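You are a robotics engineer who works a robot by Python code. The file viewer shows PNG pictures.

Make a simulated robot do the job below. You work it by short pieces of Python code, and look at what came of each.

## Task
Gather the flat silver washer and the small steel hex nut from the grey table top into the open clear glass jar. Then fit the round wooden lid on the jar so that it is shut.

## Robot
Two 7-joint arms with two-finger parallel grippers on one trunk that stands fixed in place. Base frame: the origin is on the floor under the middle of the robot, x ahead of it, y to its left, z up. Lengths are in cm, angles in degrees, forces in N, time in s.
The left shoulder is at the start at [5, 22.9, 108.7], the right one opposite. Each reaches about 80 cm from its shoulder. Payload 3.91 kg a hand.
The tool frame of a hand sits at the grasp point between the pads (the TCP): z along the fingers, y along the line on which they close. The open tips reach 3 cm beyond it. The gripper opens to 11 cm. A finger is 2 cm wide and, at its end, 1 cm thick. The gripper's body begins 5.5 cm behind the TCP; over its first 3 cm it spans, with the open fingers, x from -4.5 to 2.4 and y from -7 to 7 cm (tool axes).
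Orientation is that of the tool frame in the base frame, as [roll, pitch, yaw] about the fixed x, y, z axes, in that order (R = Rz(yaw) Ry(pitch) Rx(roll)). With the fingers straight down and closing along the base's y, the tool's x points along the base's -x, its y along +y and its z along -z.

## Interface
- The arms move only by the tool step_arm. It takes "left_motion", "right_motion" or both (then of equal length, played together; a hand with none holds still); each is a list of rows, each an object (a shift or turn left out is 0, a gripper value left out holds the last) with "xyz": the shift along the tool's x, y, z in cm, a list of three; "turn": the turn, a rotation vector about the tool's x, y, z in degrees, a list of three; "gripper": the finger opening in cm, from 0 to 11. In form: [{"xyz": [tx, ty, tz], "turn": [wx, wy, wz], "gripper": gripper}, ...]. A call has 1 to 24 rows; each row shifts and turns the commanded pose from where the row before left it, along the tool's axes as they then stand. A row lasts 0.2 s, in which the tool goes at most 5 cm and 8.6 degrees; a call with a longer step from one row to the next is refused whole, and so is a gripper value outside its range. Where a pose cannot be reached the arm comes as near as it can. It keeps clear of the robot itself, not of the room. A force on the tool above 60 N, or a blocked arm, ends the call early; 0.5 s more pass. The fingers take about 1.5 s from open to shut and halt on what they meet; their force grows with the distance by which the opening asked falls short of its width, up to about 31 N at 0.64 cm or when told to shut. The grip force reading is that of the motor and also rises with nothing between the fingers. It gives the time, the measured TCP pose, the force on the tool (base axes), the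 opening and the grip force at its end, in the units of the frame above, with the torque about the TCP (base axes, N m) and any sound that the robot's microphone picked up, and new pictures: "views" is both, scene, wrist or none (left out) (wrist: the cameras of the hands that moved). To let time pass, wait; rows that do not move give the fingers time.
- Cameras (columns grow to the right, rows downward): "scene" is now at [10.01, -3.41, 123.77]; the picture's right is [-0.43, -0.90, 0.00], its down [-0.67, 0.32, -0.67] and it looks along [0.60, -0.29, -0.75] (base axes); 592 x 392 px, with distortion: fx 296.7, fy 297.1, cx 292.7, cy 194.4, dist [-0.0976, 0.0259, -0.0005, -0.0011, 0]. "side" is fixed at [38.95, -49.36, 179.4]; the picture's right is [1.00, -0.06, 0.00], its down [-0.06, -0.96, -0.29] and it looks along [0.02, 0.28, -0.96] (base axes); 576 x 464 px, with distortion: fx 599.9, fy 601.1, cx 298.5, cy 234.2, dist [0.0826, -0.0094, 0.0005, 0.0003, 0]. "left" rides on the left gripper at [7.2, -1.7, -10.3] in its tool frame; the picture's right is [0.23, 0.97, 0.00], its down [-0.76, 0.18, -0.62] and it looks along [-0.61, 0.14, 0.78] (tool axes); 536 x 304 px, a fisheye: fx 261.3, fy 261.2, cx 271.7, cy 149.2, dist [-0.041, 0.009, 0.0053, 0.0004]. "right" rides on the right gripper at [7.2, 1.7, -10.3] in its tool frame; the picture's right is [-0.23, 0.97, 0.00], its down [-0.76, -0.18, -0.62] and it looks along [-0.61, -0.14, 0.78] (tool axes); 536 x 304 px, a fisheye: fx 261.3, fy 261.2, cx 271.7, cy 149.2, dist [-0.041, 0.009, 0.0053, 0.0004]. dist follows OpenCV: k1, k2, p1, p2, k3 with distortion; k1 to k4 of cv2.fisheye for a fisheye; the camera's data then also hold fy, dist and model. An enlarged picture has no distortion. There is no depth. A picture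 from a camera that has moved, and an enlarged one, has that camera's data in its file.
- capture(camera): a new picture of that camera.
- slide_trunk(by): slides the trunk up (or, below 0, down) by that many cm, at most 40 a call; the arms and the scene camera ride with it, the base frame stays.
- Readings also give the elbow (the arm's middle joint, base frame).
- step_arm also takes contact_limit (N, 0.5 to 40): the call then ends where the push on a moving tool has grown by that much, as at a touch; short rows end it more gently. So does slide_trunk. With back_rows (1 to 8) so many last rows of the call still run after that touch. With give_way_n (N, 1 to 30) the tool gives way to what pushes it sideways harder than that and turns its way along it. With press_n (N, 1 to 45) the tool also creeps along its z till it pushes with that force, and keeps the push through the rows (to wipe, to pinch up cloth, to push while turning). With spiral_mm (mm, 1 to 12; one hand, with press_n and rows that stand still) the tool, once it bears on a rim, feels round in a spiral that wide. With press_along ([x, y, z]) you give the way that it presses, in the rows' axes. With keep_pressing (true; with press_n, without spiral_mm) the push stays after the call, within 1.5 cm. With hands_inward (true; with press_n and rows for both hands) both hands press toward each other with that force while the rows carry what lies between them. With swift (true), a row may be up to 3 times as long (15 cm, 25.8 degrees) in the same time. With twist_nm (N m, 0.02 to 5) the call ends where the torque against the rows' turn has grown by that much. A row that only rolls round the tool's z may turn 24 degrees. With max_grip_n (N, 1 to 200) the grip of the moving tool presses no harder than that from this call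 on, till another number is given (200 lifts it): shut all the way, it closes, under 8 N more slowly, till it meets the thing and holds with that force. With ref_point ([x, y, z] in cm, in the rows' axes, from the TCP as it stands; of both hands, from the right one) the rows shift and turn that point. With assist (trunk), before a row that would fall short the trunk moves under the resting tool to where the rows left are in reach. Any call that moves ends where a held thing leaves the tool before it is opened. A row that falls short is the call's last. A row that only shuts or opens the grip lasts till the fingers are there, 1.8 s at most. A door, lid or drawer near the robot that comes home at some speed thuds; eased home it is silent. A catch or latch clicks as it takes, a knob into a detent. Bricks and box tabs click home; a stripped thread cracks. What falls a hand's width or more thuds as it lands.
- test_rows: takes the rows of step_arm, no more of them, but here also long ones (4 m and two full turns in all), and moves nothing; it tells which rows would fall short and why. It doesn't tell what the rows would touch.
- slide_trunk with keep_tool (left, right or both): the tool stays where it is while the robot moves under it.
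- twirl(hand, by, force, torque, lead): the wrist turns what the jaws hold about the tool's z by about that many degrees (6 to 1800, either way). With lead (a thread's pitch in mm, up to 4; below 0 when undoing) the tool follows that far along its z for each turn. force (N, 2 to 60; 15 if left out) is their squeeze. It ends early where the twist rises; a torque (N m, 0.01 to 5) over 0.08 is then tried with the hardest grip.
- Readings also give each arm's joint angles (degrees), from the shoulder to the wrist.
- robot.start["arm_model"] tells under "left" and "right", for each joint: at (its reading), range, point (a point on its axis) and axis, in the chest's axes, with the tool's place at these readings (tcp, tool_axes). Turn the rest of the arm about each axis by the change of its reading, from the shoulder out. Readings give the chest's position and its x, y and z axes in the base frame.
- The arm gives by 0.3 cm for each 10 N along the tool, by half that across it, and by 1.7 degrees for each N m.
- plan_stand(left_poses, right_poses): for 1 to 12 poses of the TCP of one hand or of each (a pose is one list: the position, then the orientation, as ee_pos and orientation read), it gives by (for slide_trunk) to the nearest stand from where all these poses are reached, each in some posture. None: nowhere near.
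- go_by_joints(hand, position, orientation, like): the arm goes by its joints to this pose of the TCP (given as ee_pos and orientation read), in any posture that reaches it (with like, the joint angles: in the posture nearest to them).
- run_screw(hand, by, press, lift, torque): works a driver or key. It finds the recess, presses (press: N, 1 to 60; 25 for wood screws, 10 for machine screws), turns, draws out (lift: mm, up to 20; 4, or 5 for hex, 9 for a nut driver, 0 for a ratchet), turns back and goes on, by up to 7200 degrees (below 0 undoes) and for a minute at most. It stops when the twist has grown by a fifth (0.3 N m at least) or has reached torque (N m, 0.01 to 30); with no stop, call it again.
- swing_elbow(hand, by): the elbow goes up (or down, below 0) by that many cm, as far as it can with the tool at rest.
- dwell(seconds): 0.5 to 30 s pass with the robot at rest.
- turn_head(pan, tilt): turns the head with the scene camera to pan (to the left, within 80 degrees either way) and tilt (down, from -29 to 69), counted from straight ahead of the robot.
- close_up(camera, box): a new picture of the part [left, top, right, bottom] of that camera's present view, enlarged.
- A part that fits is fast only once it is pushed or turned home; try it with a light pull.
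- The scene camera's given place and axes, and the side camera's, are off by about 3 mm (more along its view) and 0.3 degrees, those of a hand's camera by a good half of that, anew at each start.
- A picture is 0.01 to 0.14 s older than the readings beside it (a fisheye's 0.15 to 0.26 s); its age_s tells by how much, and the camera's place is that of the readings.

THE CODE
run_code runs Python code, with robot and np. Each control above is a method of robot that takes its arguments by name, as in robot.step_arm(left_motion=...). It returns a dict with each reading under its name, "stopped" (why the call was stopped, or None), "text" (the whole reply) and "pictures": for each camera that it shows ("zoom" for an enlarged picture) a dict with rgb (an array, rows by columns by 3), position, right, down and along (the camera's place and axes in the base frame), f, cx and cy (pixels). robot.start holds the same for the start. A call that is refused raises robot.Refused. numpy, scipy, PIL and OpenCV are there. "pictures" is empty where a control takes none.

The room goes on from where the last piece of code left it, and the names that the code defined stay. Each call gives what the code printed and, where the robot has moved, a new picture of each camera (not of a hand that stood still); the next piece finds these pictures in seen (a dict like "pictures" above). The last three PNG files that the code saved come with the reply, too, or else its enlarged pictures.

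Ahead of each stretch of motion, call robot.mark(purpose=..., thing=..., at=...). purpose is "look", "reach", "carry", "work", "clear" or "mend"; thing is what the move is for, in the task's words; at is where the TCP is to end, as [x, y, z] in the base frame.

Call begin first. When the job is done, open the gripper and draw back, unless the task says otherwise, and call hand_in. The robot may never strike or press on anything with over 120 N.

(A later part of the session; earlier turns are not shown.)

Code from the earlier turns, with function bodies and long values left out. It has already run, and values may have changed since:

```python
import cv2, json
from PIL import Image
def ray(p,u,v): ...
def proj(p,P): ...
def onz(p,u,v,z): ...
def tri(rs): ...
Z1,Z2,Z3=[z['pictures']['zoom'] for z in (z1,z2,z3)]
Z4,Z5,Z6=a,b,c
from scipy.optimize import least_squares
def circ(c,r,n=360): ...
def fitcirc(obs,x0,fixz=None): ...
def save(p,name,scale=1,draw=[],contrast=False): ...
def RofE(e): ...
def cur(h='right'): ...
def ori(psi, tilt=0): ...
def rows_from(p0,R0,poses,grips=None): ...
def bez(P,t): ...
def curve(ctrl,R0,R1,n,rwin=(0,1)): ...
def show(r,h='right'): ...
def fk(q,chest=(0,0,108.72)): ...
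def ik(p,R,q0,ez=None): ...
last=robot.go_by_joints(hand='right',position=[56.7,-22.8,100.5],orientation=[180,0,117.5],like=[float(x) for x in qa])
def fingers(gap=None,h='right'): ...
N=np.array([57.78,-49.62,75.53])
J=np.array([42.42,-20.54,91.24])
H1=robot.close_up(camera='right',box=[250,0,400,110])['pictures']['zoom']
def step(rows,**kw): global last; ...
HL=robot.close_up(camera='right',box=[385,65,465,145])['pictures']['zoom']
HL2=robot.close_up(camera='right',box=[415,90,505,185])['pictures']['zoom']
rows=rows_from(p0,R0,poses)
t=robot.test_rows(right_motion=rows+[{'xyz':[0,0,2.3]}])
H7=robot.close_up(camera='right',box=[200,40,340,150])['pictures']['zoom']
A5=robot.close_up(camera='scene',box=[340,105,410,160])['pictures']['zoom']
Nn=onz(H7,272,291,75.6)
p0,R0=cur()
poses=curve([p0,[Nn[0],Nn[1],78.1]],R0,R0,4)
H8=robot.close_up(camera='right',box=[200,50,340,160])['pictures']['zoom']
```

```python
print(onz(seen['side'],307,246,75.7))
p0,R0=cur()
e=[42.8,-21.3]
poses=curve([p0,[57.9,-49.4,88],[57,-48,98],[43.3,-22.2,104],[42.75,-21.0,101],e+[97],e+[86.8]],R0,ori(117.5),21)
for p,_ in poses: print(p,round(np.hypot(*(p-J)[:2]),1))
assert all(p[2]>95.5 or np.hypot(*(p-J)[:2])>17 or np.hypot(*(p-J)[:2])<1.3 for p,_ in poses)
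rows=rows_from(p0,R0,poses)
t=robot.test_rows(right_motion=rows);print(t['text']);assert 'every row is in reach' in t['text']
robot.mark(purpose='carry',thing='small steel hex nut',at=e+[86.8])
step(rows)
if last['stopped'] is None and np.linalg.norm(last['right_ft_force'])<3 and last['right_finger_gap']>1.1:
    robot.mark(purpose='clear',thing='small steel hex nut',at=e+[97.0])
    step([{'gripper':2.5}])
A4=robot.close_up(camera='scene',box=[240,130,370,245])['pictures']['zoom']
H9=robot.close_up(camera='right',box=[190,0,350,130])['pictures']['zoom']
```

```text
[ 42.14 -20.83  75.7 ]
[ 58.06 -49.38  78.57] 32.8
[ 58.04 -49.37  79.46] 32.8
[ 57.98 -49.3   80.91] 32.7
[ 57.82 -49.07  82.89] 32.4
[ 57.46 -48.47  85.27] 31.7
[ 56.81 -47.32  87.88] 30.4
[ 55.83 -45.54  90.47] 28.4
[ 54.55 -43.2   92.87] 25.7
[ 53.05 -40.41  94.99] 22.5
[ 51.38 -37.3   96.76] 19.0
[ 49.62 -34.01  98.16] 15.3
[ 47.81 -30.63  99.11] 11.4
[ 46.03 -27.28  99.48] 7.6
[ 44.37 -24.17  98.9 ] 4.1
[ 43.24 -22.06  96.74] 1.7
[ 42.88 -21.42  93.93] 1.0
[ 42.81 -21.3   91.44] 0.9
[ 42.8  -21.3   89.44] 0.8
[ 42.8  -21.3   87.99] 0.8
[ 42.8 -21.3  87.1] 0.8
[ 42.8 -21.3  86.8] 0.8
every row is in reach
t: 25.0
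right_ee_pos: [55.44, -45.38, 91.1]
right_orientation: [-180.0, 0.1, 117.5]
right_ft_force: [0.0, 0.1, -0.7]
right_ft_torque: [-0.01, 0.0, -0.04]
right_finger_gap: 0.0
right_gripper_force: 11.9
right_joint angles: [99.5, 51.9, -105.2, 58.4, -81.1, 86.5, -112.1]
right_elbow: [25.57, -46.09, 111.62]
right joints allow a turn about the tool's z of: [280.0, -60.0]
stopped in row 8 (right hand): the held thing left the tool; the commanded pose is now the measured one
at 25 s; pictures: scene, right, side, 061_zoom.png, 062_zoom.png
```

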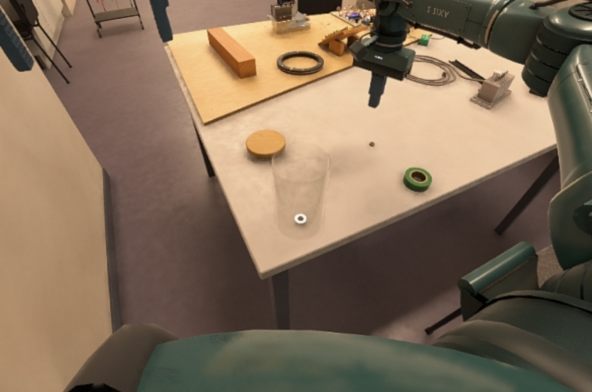

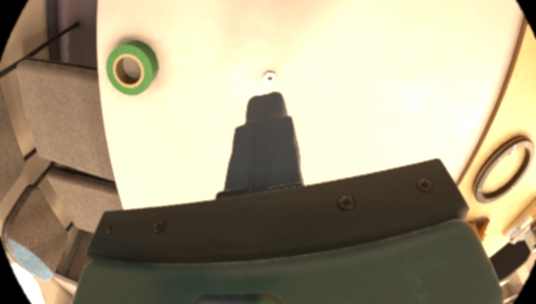

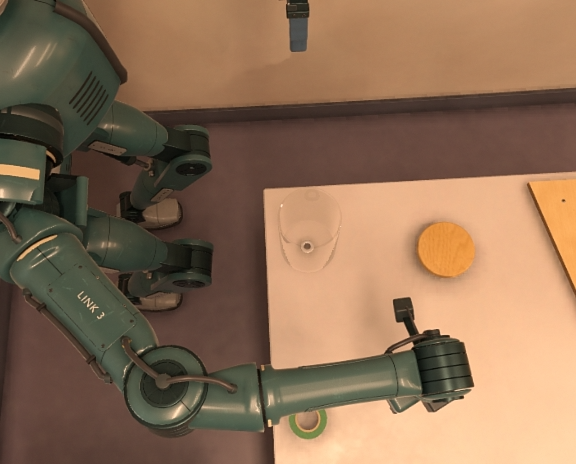

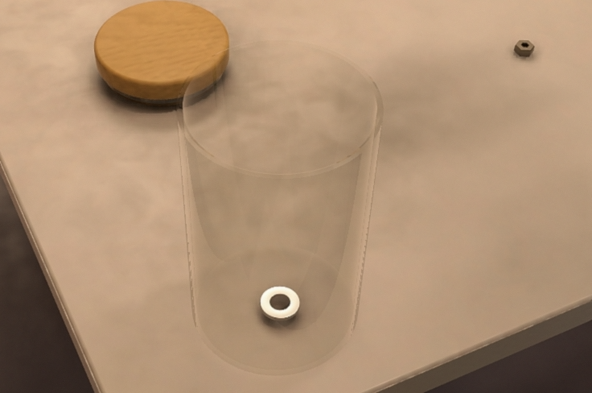

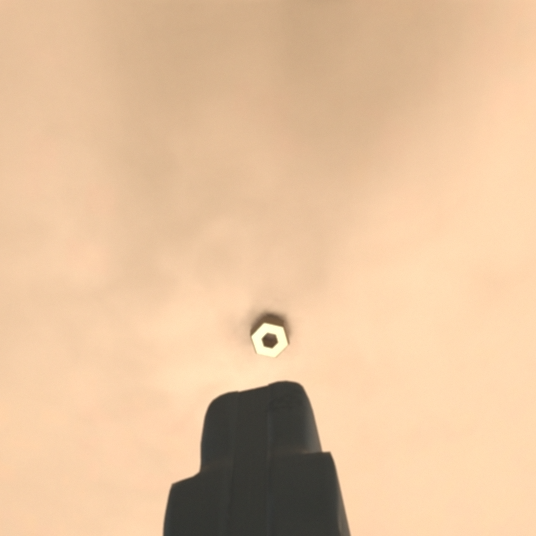

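```python
H10=robot.close_up(camera='right',box=[240,50,300,105])['pictures']['zoom']
A6=robot.close_up(camera='scene',box=[347,125,397,165])['pictures']['zoom']
save(H10,'a.png',2);save(A6,'b.png',2)
Image.fromarray(cv2.resize(H8['rgb'][200:400,160:360],None,fx=5,fy=5,interpolation=cv2.INTER_CUBIC)).save('c.png')
print([onz(H7,u/2,v/2,75.6) for u,v in [(527,514),(599,533),(618,598),(561,648),(488,630),(470,565)]])
```

```text
[array([ 57.7 , -48.88,  75.6 ]), array([ 58.37, -48.9 ,  75.6 ]), array([ 58.71, -49.48,  75.6 ]), array([ 58.33, -50.1 ,  75.6 ]), array([ 57.62, -50.09,  75.6 ]), array([ 57.32, -49.49,  75.6 ])]
at 25 s; pictures: a.png, b.png, c.png
```

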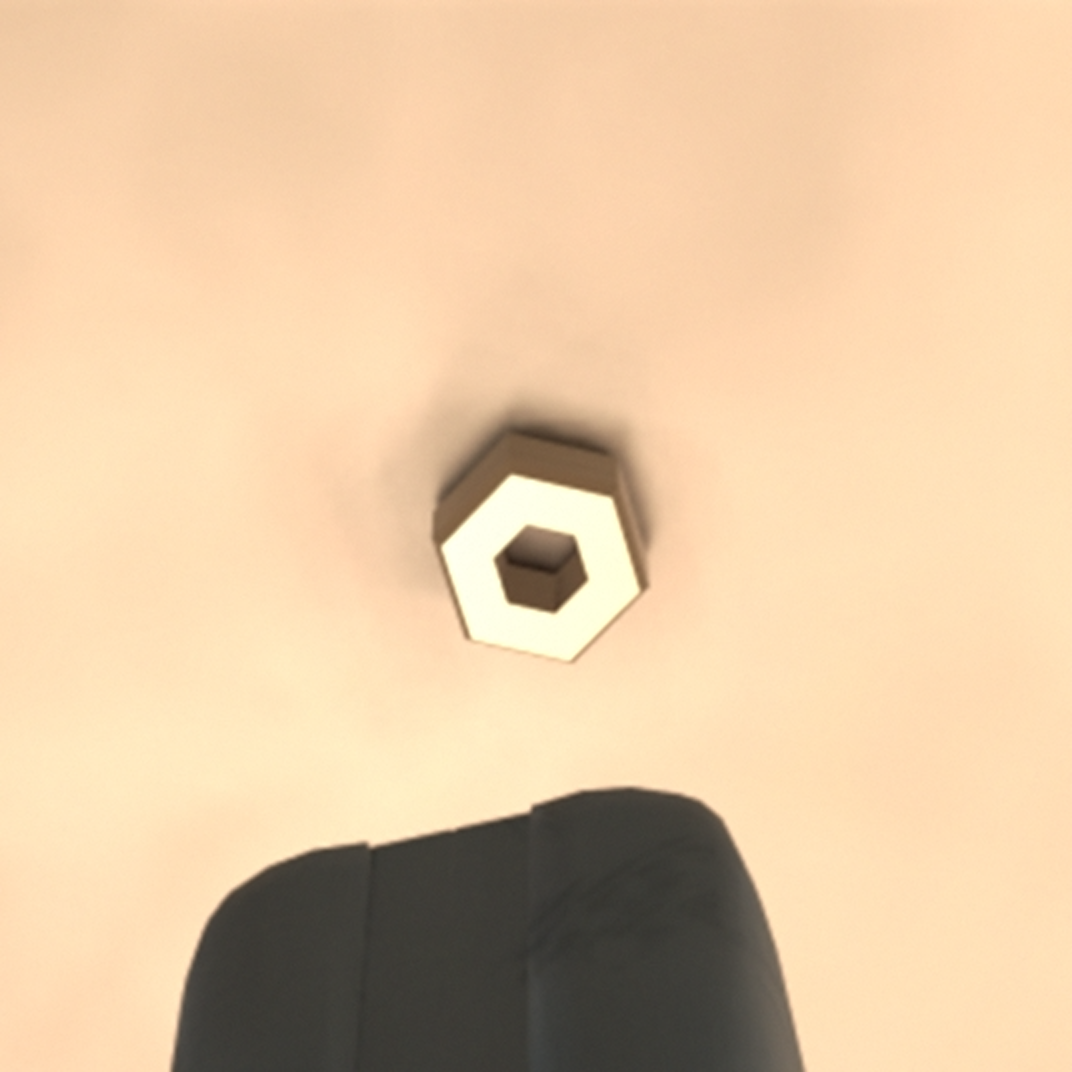

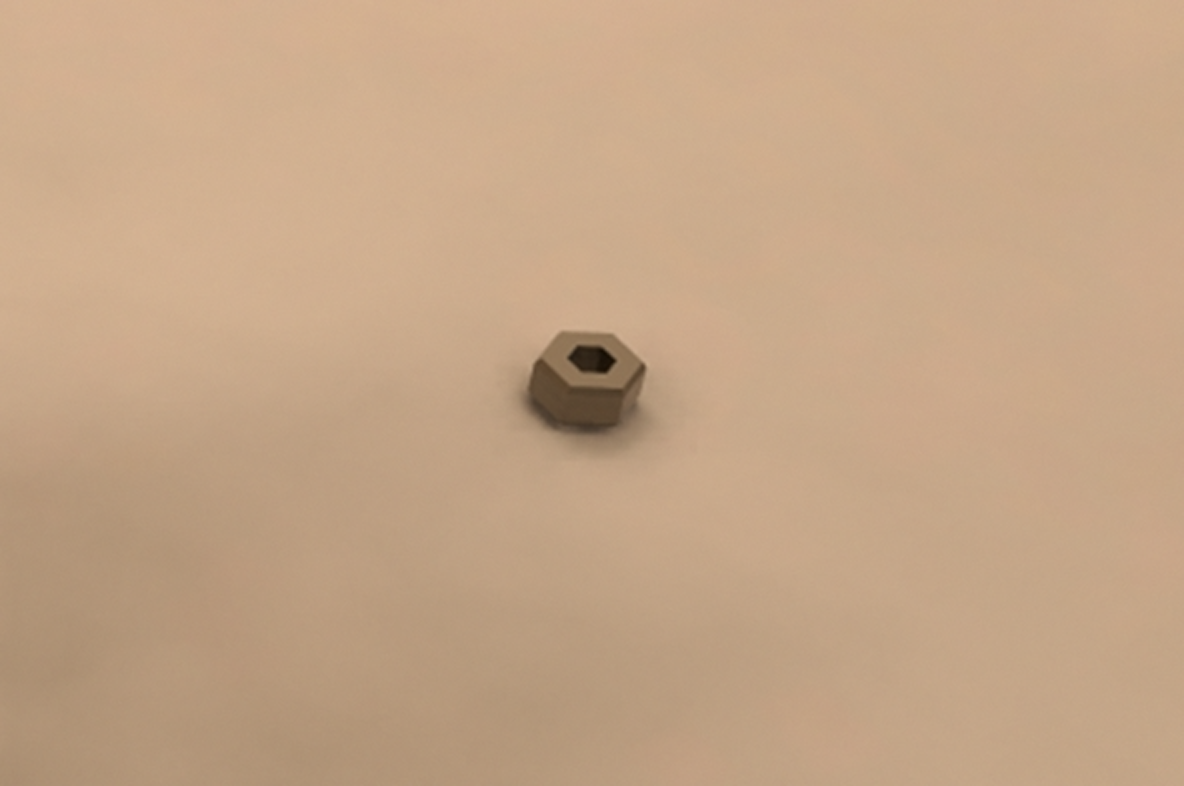

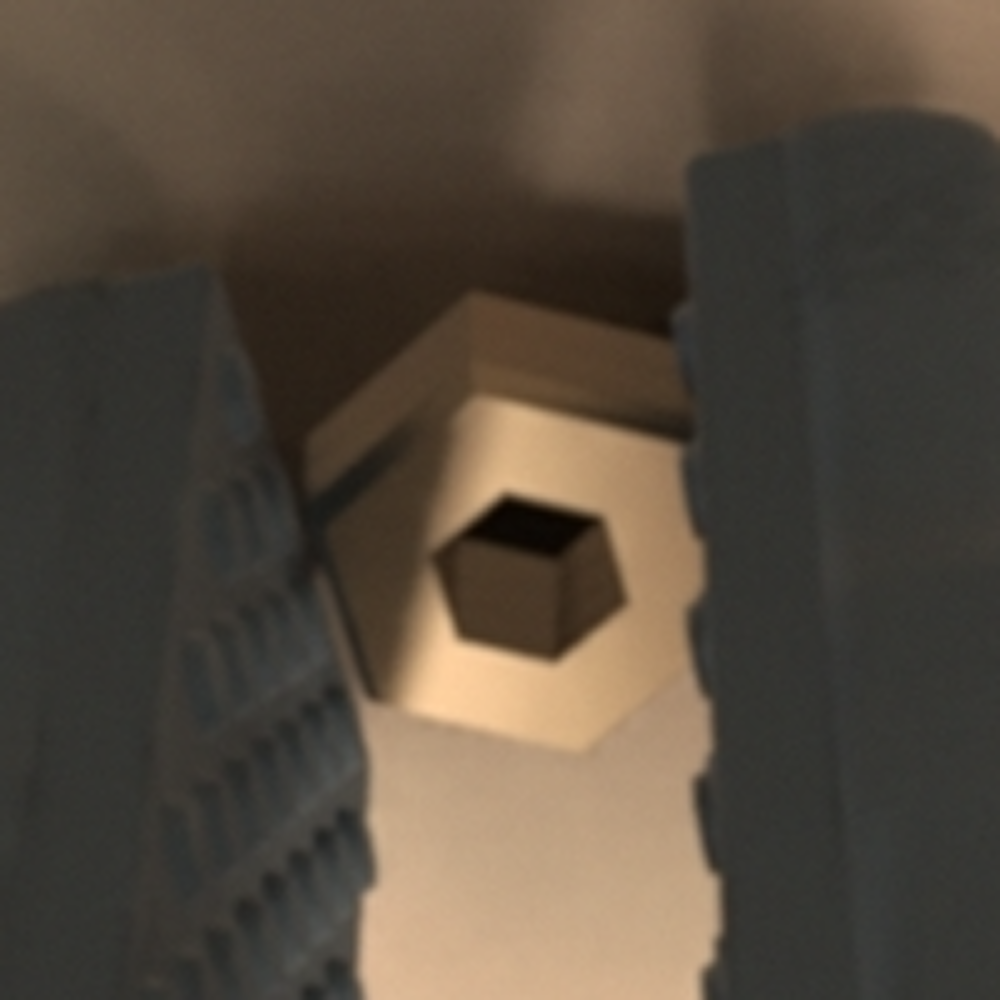

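```python
V=np.array([onz(H10,u/2,v/2,75.62) for u,v in [(512,474),(611,497),(641,590),(570,661),(472,638),(441,547)]]);print(V,V.mean(0))
d=V-V.mean(0);print((np.degrees(np.arctan2(d[:,1],d[:,0]))+30)%60-30,np.linalg.norm(d,axis=1))
print(onz(A6,296,179.5,75.53),tri([ray(A6,296,179.5),ray(H10,270.5,284)]))
```

```text
[[ 55.74 -48.04  75.62]
 [ 56.41 -48.03  75.62]
 [ 56.77 -48.61  75.62]
 [ 56.44 -49.22  75.62]
 [ 55.75 -49.22  75.62]
 [ 55.4  -48.65  75.62]] [ 56.08 -48.63  75.62]
[0.61 1.28 1.73 0.8  0.66 1.65] [0.68 0.68 0.69 0.69 0.68 0.69]
[ 56.08 -48.71  75.53] (array([ 56.08, -48.68,  75.54]), [0.022178643222358237, 0.02217864322235221])
at 25 s; pictures: none, as the robot has not moved
```

```python
robot.mark(purpose='mend',thing='small steel hex nut',at=[56.18,-48.58,78.0])
p0,R0=cur()
poses=curve([p0,[56.18,-48.58,86],[56.18,-48.58,79.0]],R0,ori(121),8)
step(rows_from(p0,R0,poses,[2.8]+[None]*7))
H11=robot.close_up(camera='right',box=[200,50,340,160])['pictures']['zoom']
if last['stopped'] is None:
    step([{'xyz':[0,0,d]} for d in (.35,.3,.15,.1,.1,.1,.1,.1,.1,.1)],contact_limit=3)
H12=robot.close_up(camera='right',box=[200,50,340,160])['pictures']['zoom']
save(H12,'a.png',2,[fingers()])
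A7=robot.close_up(camera='scene',box=[347,120,397,160])['pictures']['zoom'];save(A7,'b.png',2)
```

```text
t: 27.0
right_ee_pos: [56.27, -48.44, 78.76]
right_orientation: [179.9, -0.2, 120.9]
right_ft_force: [0.3, -0.4, 0.1]
right_ft_torque: [0.03, 0.03, -0.01]
right_finger_gap: 2.82
right_gripper_force: 0.0
right_joint angles: [83.4, 46.3, -103.8, 42.1, -79.0, 74.4, -126.1]
right_elbow: [27.36, -44.05, 105.58]
right joints allow a turn about the tool's z of: [300.0, -40.0]
t: 29.3
right_ee_pos: [56.17, -48.58, 77.88]
right_orientation: [179.9, -0.2, 120.9]
right_ft_force: [0.8, -0.9, 0.3]
right_ft_torque: [-0.01, -0.01, -0.02]
right_finger_gap: 2.82
right_gripper_force: 0.1
right_joint angles: [82.3, 45.8, -103.6, 41.3, -78.9, 73.5, -126.4]
right_elbow: [27.53, -43.82, 105.16]
right joints allow a turn about the tool's z of: [300.0, -40.0]
stopped in row 9 (right hand): the force on the tool changed by as much as was asked; the commanded pose now lies on the row's line, as far along as the tool got
at 29 s; pictures: scene, right, side, a.png, b.png
```

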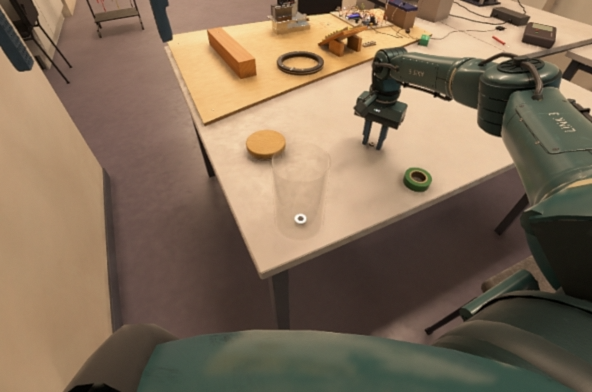

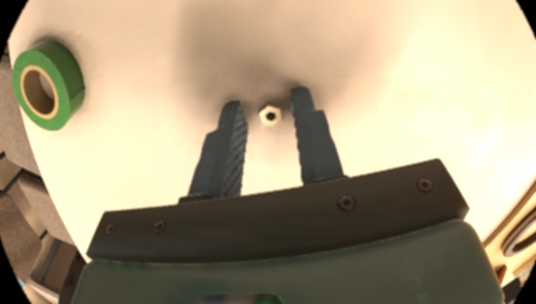

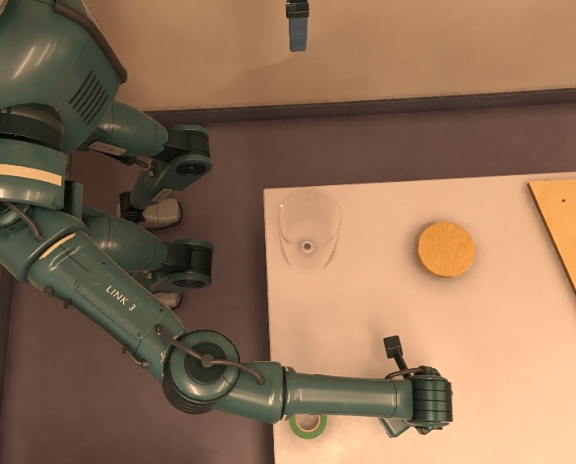

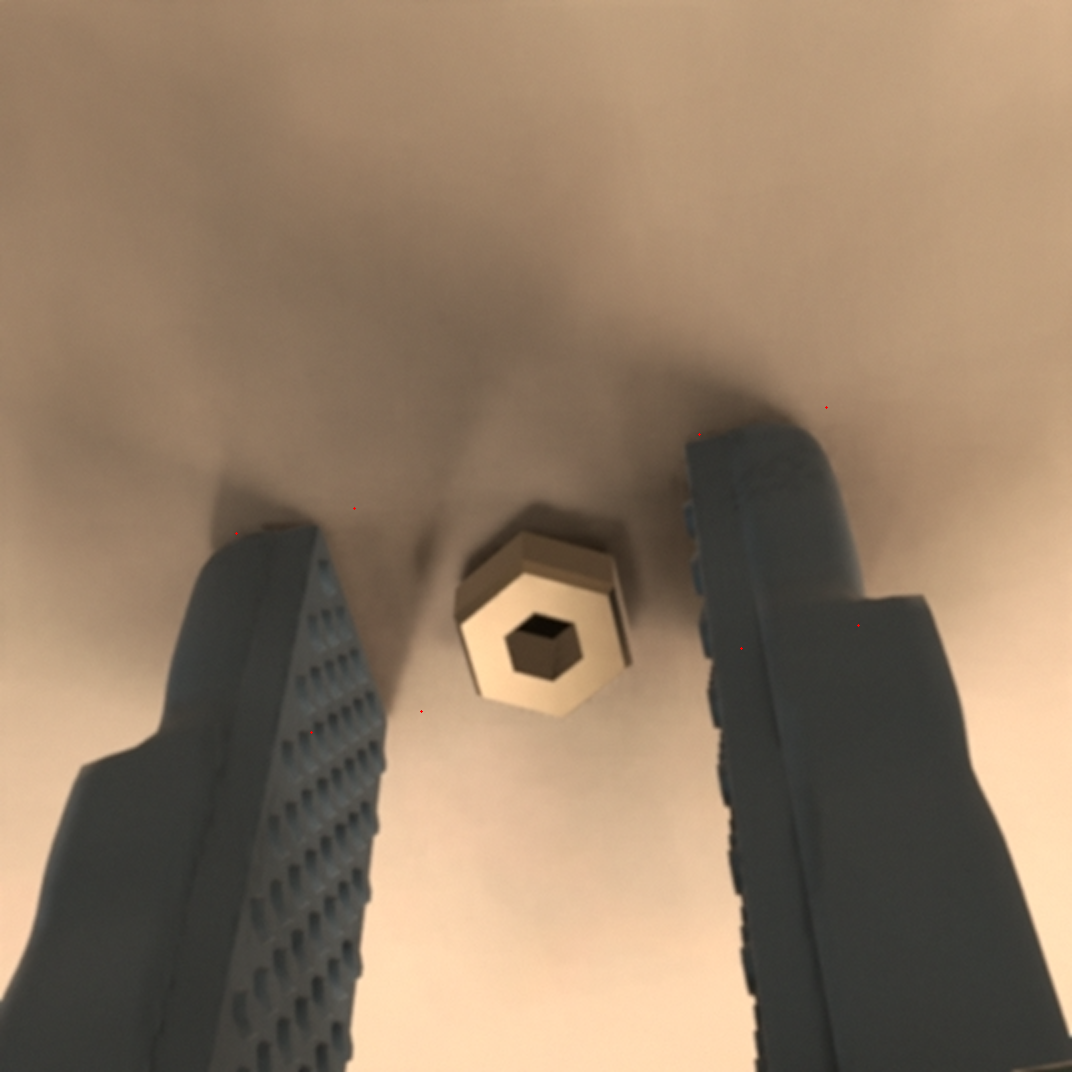

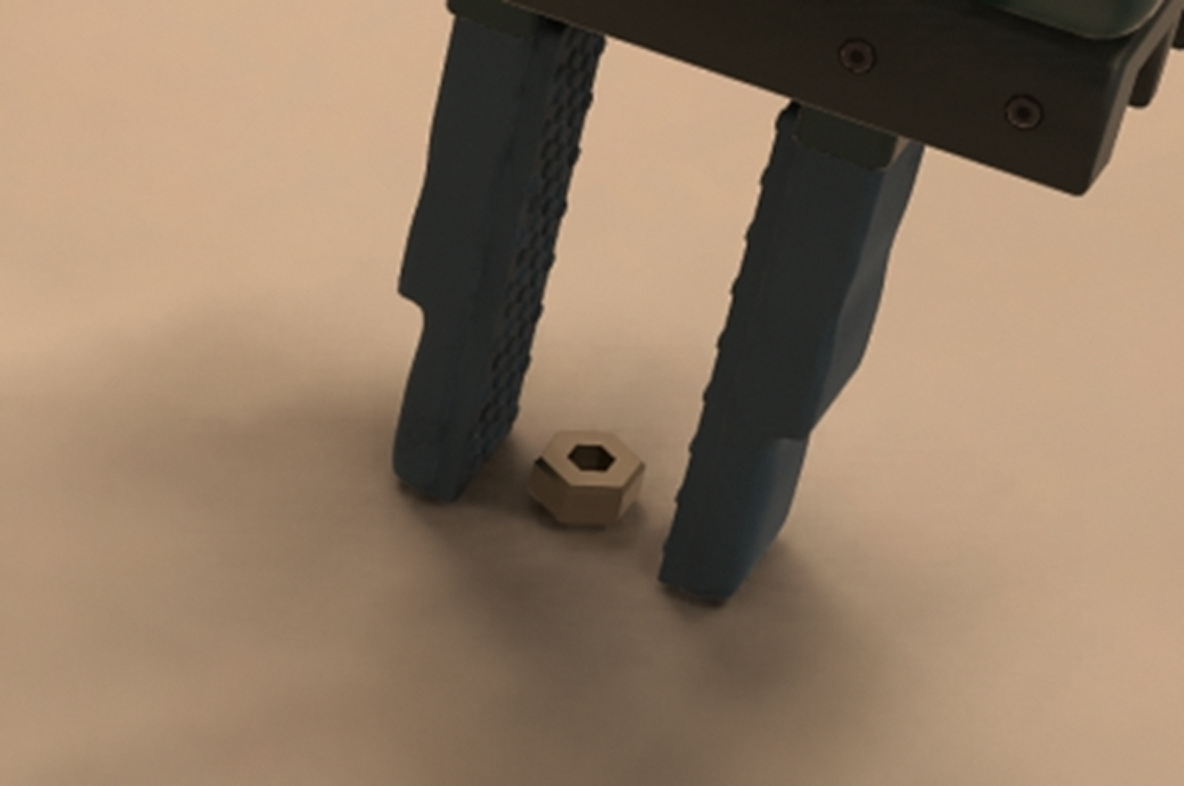

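```python
step([{'gripper':0.7}],max_grip_n=15)
H13=robot.close_up(camera='right',box=[230,80,310,145])['pictures']['zoom']
A7=robot.close_up(camera='scene',box=[347,120,397,160])['pictures']['zoom']
```

```text
t: 30.5
right_ee_pos: [56.17, -48.58, 77.88]
right_orientation: [179.9, -0.2, 120.9]
right_ft_force: [0.1, 0.1, 0.2]
right_mean force: [0.17, 0.1, 0.28]
right_ft_torque: [0.01, 0.02, 0.0]
right_finger_gap: 1.38
right_gripper_force: 15.4
right_joint angles: [82.3, 45.9, -103.6, 41.4, -78.9, 73.5, -126.4]
right_elbow: [27.53, -43.82, 105.16]
right joints allow a turn about the tool's z of: [300.0, -40.0]
at 31 s; pictures: scene, right, side, 073_zoom.png, 074_zoom.png
```

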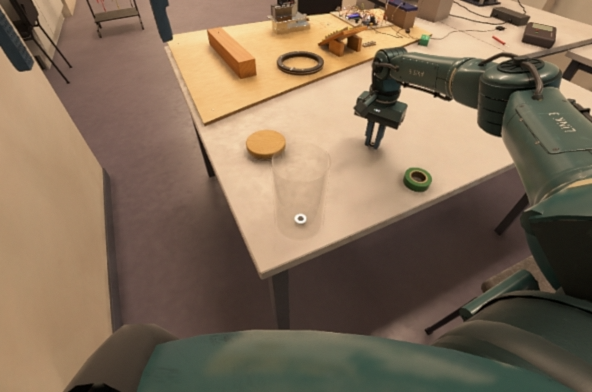

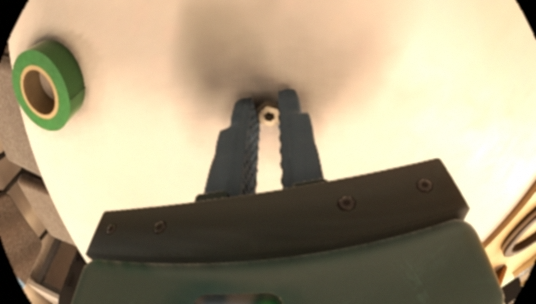

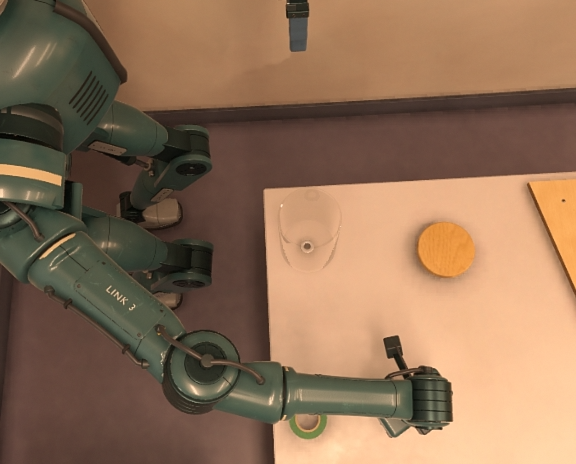

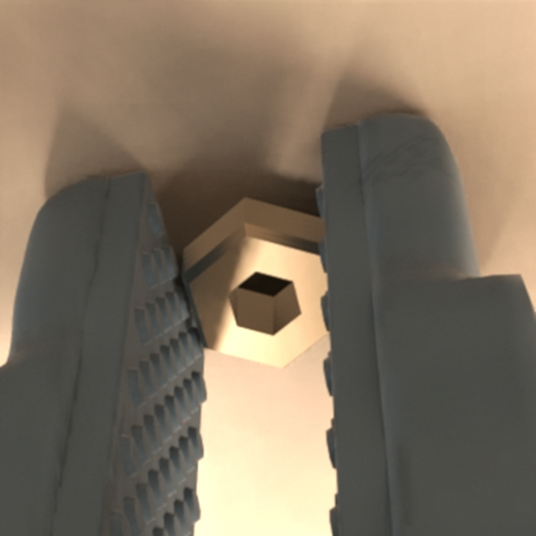

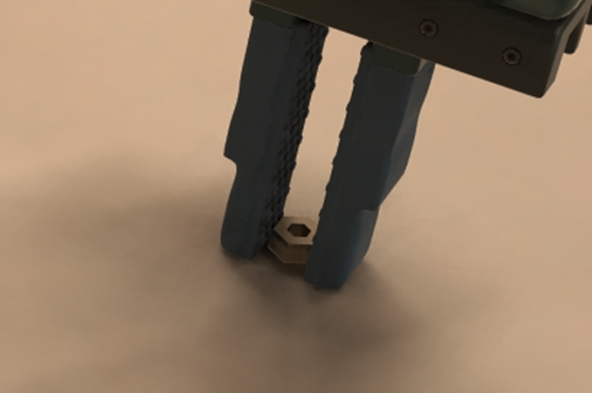

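```python
robot.mark(purpose='carry',thing='small steel hex nut',at=e+[86.8])
p0,R0=cur()
step(rows_from(p0,R0,curve([p0,p0+[-0.1,0.15,3.0]],R0,R0,4)))
H14=robot.close_up(camera='right',box=[230,80,310,145])['pictures']['zoom']
```

```text
t: 31.6
right_ee_pos: [56.15, -48.35, 81.16]
right_orientation: [179.9, -0.2, 120.9]
right_ft_force: [0.5, -0.6, 0.0]
right_ft_torque: [0.01, -0.02, 0.02]
right_finger_gap: 1.38
right_gripper_force: 14.9
right_joint angles: [86.0, 48.1, -103.6, 45.4, -80.1, 76.5, -124.5]
right_elbow: [27.31, -44.63, 106.97]
right joints allow a turn about the tool's z of: [300.0, -40.0]
at 32 s; pictures: scene, right, side, 077_zoom.png
```

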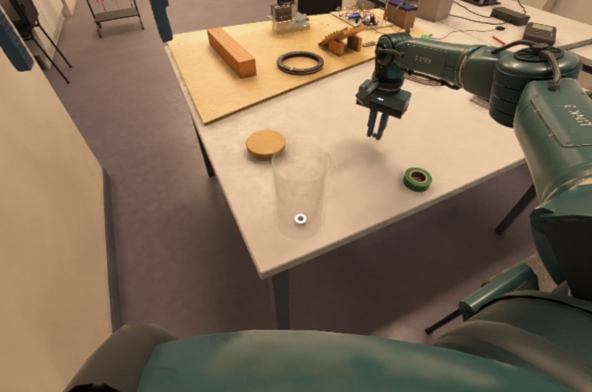

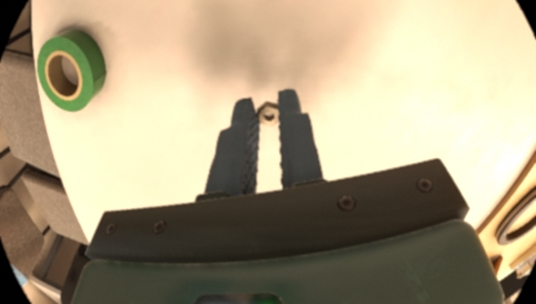

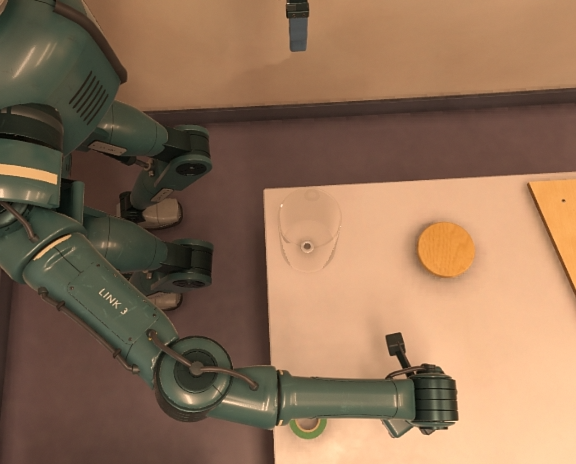

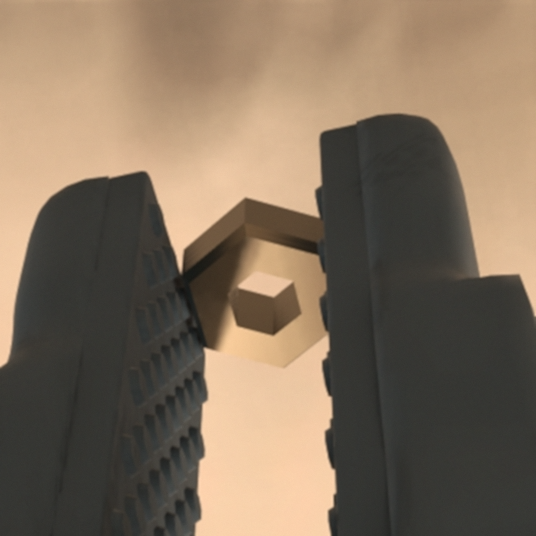

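```python
p0=np.array([56.07,-48.43,80.88]);R0=cur()[1]
e=[43.2,-20.3]
poses=curve([p0,[56,-48.3,88],[55.5,-47,98],[43.6,-21.2,104],[43.15,-20.0,101],e+[97],e+[86.8]],R0,ori(121),24)
assert all(p[2]>95.5 or np.hypot(*(p-J)[:2])>17 or np.hypot(*(p-J)[:2])<1.3 for p,_ in poses)
rows=rows_from(p0,R0,poses)
t=robot.test_rows(right_motion=rows);print(t['text']);assert 'every row is in reach' in t['text']
robot.mark(purpose='carry',thing='small steel hex nut',at=e+[86.8])
step(rows)
if last['stopped'] is None and np.linalg.norm(last['right_ft_force'])<3 and last['right_finger_gap']>1.1:
    robot.mark(purpose='clear',thing='small steel hex nut',at=e+[97.0])
    step([{'gripper':2.3}])
A4=robot.close_up(camera='scene',box=[240,130,370,245])['pictures']['zoom']
H9=robot.close_up(camera='right',box=[190,0,350,130])['pictures']['zoom']
```

```text
every row is in reach
t: 36.7
right_ee_pos: [43.1, -20.24, 86.8]
right_orientation: [179.9, -0.2, 120.9]
right_ft_force: [-0.1, -0.3, -0.6]
right_ft_torque: [-0.06, 0.0, -0.02]
right_finger_gap: 1.38
right_gripper_force: 14.7
right_joint angles: [98.9, 48.5, -106.3, 109.8, -87.5, 79.0, -60.7]
right_elbow: [26.87, -44.7, 111.47]
right joints allow a turn about the tool's z of: [230.0, -110.0]
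t: 37.3
right_ee_pos: [43.1, -20.21, 86.8]
right_orientation: [-179.5, 0.3, 120.9]
right_ft_force: [0.9, -0.5, -0.2]
right_mean force: [-0.03, -0.21, -0.02]
right_ft_torque: [0.01, 0.03, -0.03]
right_finger_gap: 2.28
right_gripper_force: 0.0
right_joint angles: [98.9, 48.1, -106.3, 109.6, -87.5, 79.4, -60.5]
right_elbow: [26.92, -44.76, 111.48]
right joints allow a turn about the tool's z of: [230.0, -110.0]
at 37 s; pictures: scene, right, side, 082_zoom.png, 083_zoom.png
```

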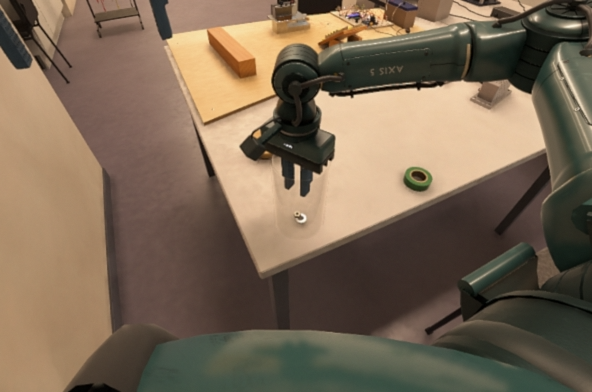

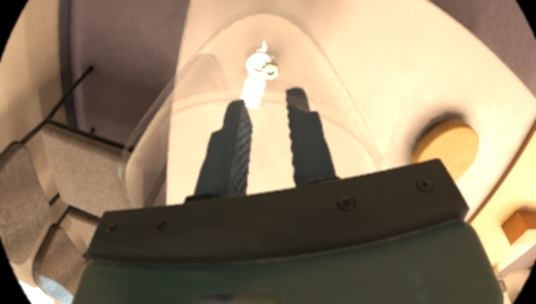

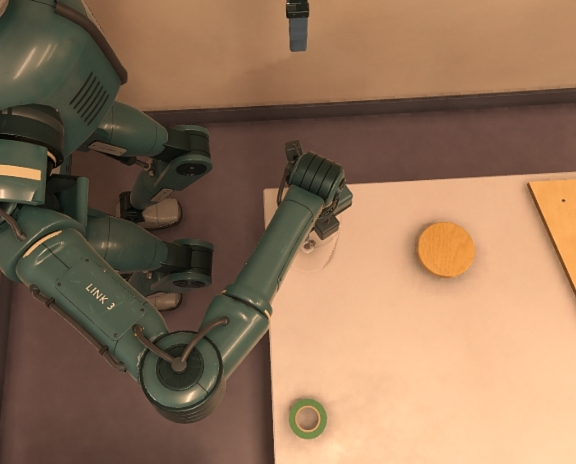

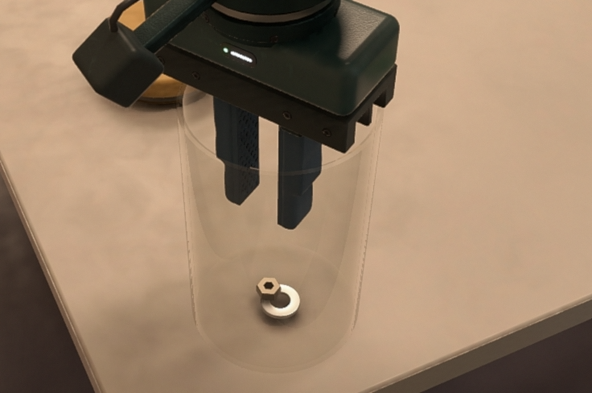

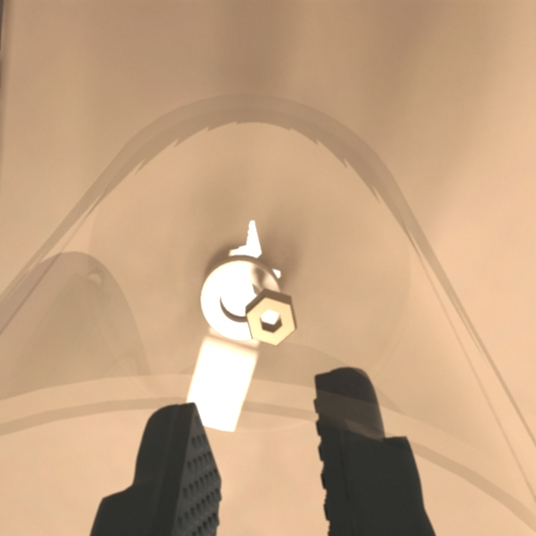

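```python
def lidmask(p,thr=None):
    hsv=cv2.cvtColor(cv2.GaussianBlur(p['rgb'],(0,0),0.7),cv2.COLOR_RGB2HSV)
    s=hsv[...,1]
    if thr is None: thr,_=cv2.threshold(s,0,255,cv2.THRESH_OTSU)
    m=((s>thr)&(hsv[...,2]>70)).astype(np.uint8)
    m=cv2.morphologyEx(m,cv2.MORPH_OPEN,np.ones((5,5),np.uint8))
    cs,_=cv2.findContours(m,cv2.RETR_EXTERNAL,cv2.CHAIN_APPROX_NONE)
    return max(cs,key=cv2.contourArea)[:,0].astype(float),thr
def lidpts(x,c=0.2):
    cx,cy,r,zt,zb=x[:5]
    return np.vstack([circ([cx,cy,zt],r-c,120),circ([cx,cy,zt-c*.3],r-c*.3,120),circ([cx,cy,zt-c],r,120),circ([cx,cy,zb],r,120)])
def silres(p,cont,P):
    h=cv2.convexHull(proj(p,P).astype(np.float32))
    sc=np.linalg.norm(P.mean(0)-p['position'])/p['f']
    return np.array([cv2.pointPolygonTest(h,(float(u),float(v)),True) for u,v in cont])*sc
views={'Z3':Z3,'Z5':Z5,'H1':H1,'HL':HL,'HL2':HL2}
conts={k:lidmask(v) for k,v in views.items()}
print({k:v[1] for k,v in conts.items()})
def fit(keys,x0):
    f=lambda x:np.concatenate([silres(views[k],conts[k][0][::6],lidpts(x)) for k in keys])
    s=least_squares(f,x0,loss='cauchy',f_scale=0.05,diff_step=1e-4);return s.x,np.median(np.abs(s.fun))
x0=[66.4,-23.1,4.95,77.6,76.1]
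for ks in (['Z3','Z5'],['H1','HL','HL2'],['H1','HL2'],list(views)): 
    xl,m=fit(ks,x0);print(ks,xl,m)
xa,_=fit(['Z3','Z5'],x0);xb,_=fit(['H1','HL','HL2'],x0)
save(Z5,'a.png',2,[lidpts(xa),circ([xa[0],xa[1],74.88],4.55,90)]);save(HL2,'b.png',2,[lidpts(xb),circ([xb[0],xb[1],74.95],4.55,90)])
A4=robot.close_up(camera='scene',box=[270,190,330,245])['pictures']['zoom'];save(A4,'c.png')
```

```text
{'Z3': 145.0, 'Z5': 118.0, 'H1': 120.0, 'HL': 121.0, 'HL2': 120.0}
['Z3', 'Z5'] [ 66.44 -23.1    4.95  77.42  75.91] 0.03159244966483529
['H1', 'HL', 'HL2'] [ 65.96 -22.69   4.86  77.98  76.53] 0.0372550036552316
['H1', 'HL2'] [ 67.01 -23.25   5.25  77.08  75.81] 0.09337380022850184
['Z3', 'Z5', 'H1', 'HL', 'HL2'] [ 66.53 -22.98   5.02  77.32  75.95] 0.10947996849846706
at 37 s; pictures: a.png, b.png, c.png
```

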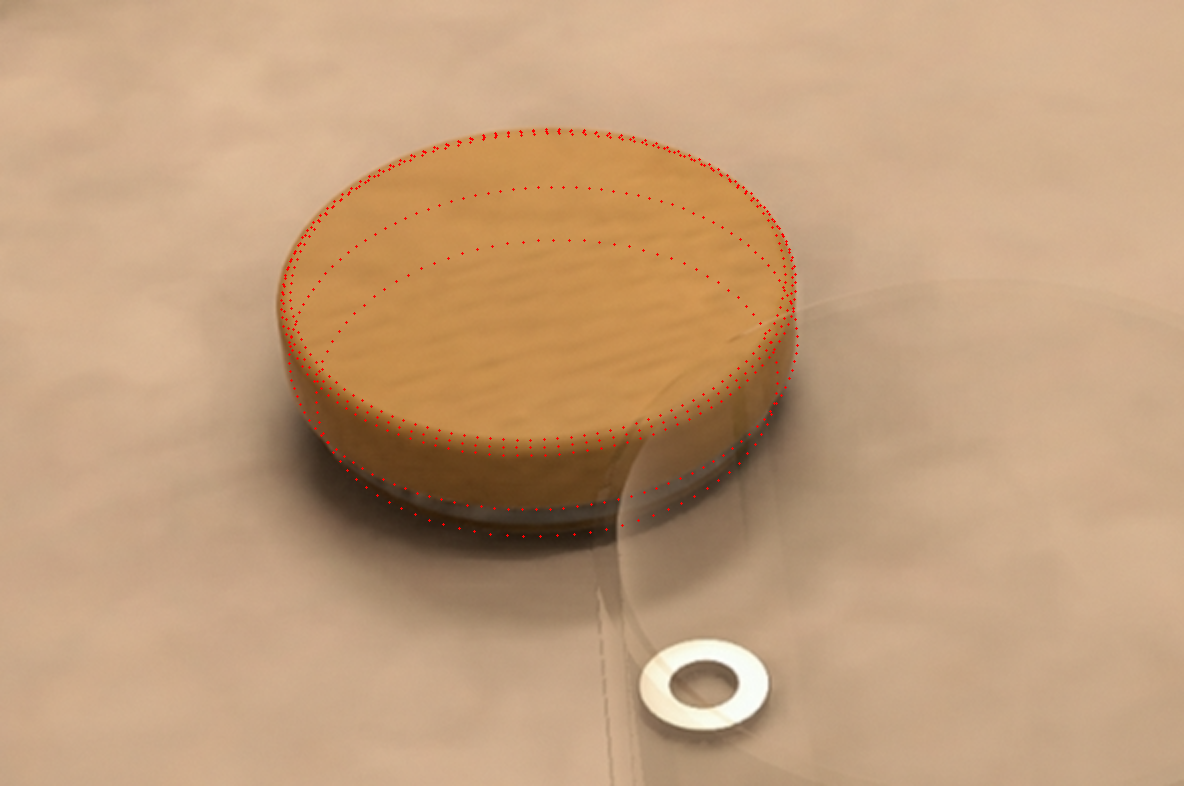

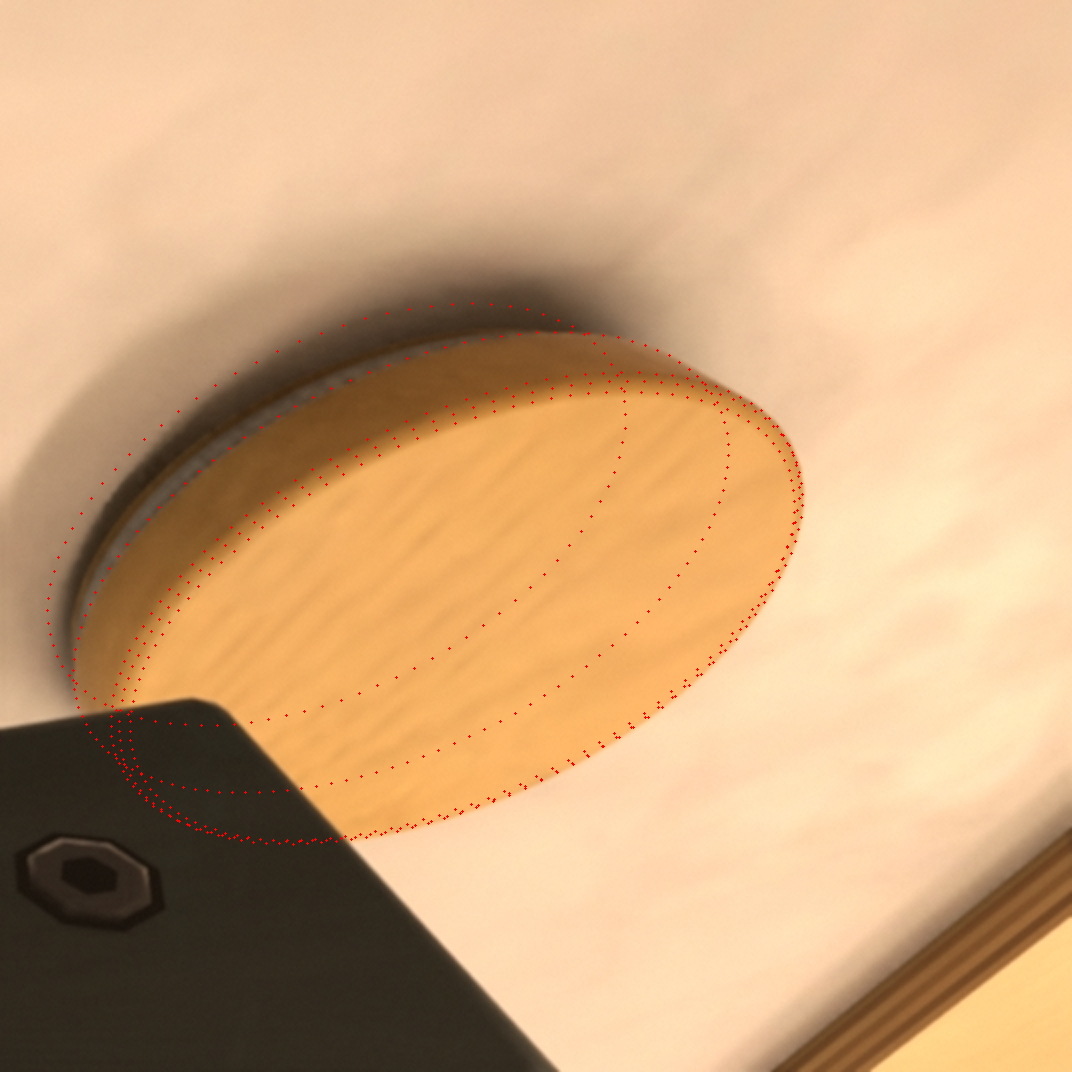

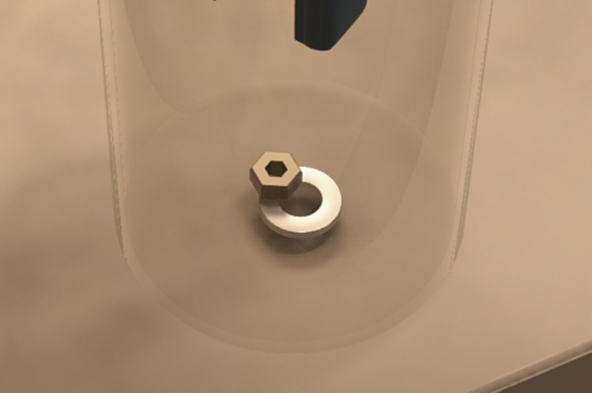

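```python
RL=ori(160,9);zt=RL.apply([0,0,1]);print(zt)
Lc=np.array([66.6,-23.0,76.75]);gl=Lc-2.4*zt;print(gl)
p0=np.array([43.15,-20.25,86.8]);R0=ori(121)
hv=gl+[0,0,2.8]
poses=curve([p0,[43.0,-20.3,97],[42.6,-20.3,101],[44,-20.5,104],hv+[-2.5,0.3,17],hv+[-0.3,0,7],hv],R0,RL,19,rwin=(0.2,0.85))
for p,_ in poses: print(p,round(np.hypot(*(p-J)[:2]),1))
assert all(p[2]>95.5 or np.hypot(*(p-J)[:2])>15 or np.hypot(*(p-J)[:2])<1.3 for p,_ in poses)
k=[i for i,(p,_) in enumerate(poses) if p[2]>96.5][0]+1
rows=rows_from(p0,R0,poses,[11 if i==k else None for i in range(len(poses))])
# hand camera against the jar
print([ (round(np.hypot(*(p+R.apply([7.2,1.7,-10.3])-J)[:2]),1),round((p+R.apply([7.2,1.7,-10.3]))[2],1)) for p,R in poses[10:]])
t=robot.test_rows(right_motion=rows+rows_from(hv,RL,[(gl-[0,0,.3],RL)]));print(k,t['text']);assert 'every row is in reach' in t['text']
robot.mark(purpose='reach',thing='round wooden lid',at=[float(x) for x in gl])
step(rows)
cmd=hv.copy()
H15=robot.close_up(camera='right',box=[130,0,420,210])['pictures']['zoom']
xl=[66.6,-23.0,4.97,77.47,75.97]
save(H15,'a.png',2,[lidpts(xl)[::3],fingers()])
A8=robot.close_up(camera='scene',box=[225,105,305,170])['pictures']['zoom'];save(A8,'b.png',2,[lidpts(xl)[::3],fingers()])
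S8=robot.close_up(camera='side',box=[260,170,400,290])['pictures']['zoom'];save(S8,'c.png',1,[circ(J,4.96,60)])
```

```text
[ 0.15 -0.05 -0.99]
[ 66.25 -22.87  79.12]
[ 43.15 -20.25  87.1 ] 0.8
[ 43.13 -20.26  87.98] 0.8
[ 43.11 -20.26  89.43] 0.7
[ 43.08 -20.27  91.4 ] 0.7
[ 43.13 -20.3   93.85] 0.8
[ 43.57 -20.37  96.65] 1.2
[ 45.44 -20.6   99.1 ] 3.0
[ 48.74 -20.97  99.69] 6.3
[ 52.2  -21.35  98.99] 9.8
[ 55.5  -21.71  97.6 ] 13.1
[ 58.51 -22.04  95.74] 16.2
[ 61.1  -22.32  93.55] 18.8
[ 63.17 -22.55  91.15] 20.8
[ 64.63 -22.71  88.72] 22.3
[ 65.53 -22.8   86.45] 23.2
[ 65.98 -22.85  84.54] 23.7
[ 66.17 -22.87  83.1 ] 23.9
[ 66.23 -22.87  82.22] 23.9
[ 66.25 -22.87  81.92] 23.9
[(np.float64(11.0), np.float64(105.3)), (np.float64(12.7), np.float64(102.9)), (np.float64(14.0), np.float64(100.4)), (np.float64(14.9), np.float64(97.8)), (np.float64(15.7), np.float64(95.5)), (np.float64(16.1), np.float64(93.6)), (np.float64(16.3), np.float64(92.1)), (np.float64(16.4), np.float64(91.3)), (np.float64(16.4), np.float64(91.0))]
6 every row is in reach
t: 41.4
right_ee_pos: [66.16, -22.8, 81.78]
right_orientation: [-179.5, 9.2, 160.2]
right_ft_force: [-0.1, -0.3, 0.1]
right_ft_torque: [-0.04, 0.0, 0.01]
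right_finger_gap: 10.98
right_gripper_force: 0.1
right_joint angles: [85.5, 17.2, -100.4, 38.0, -90.0, 72.8, -137.9]
right_elbow: [35.27, -30.15, 106.03]
right joints allow a turn about the tool's z of: [310.0, -30.0]
at 41 s; pictures: scene, right, side, a.png, b.png, c.png
```

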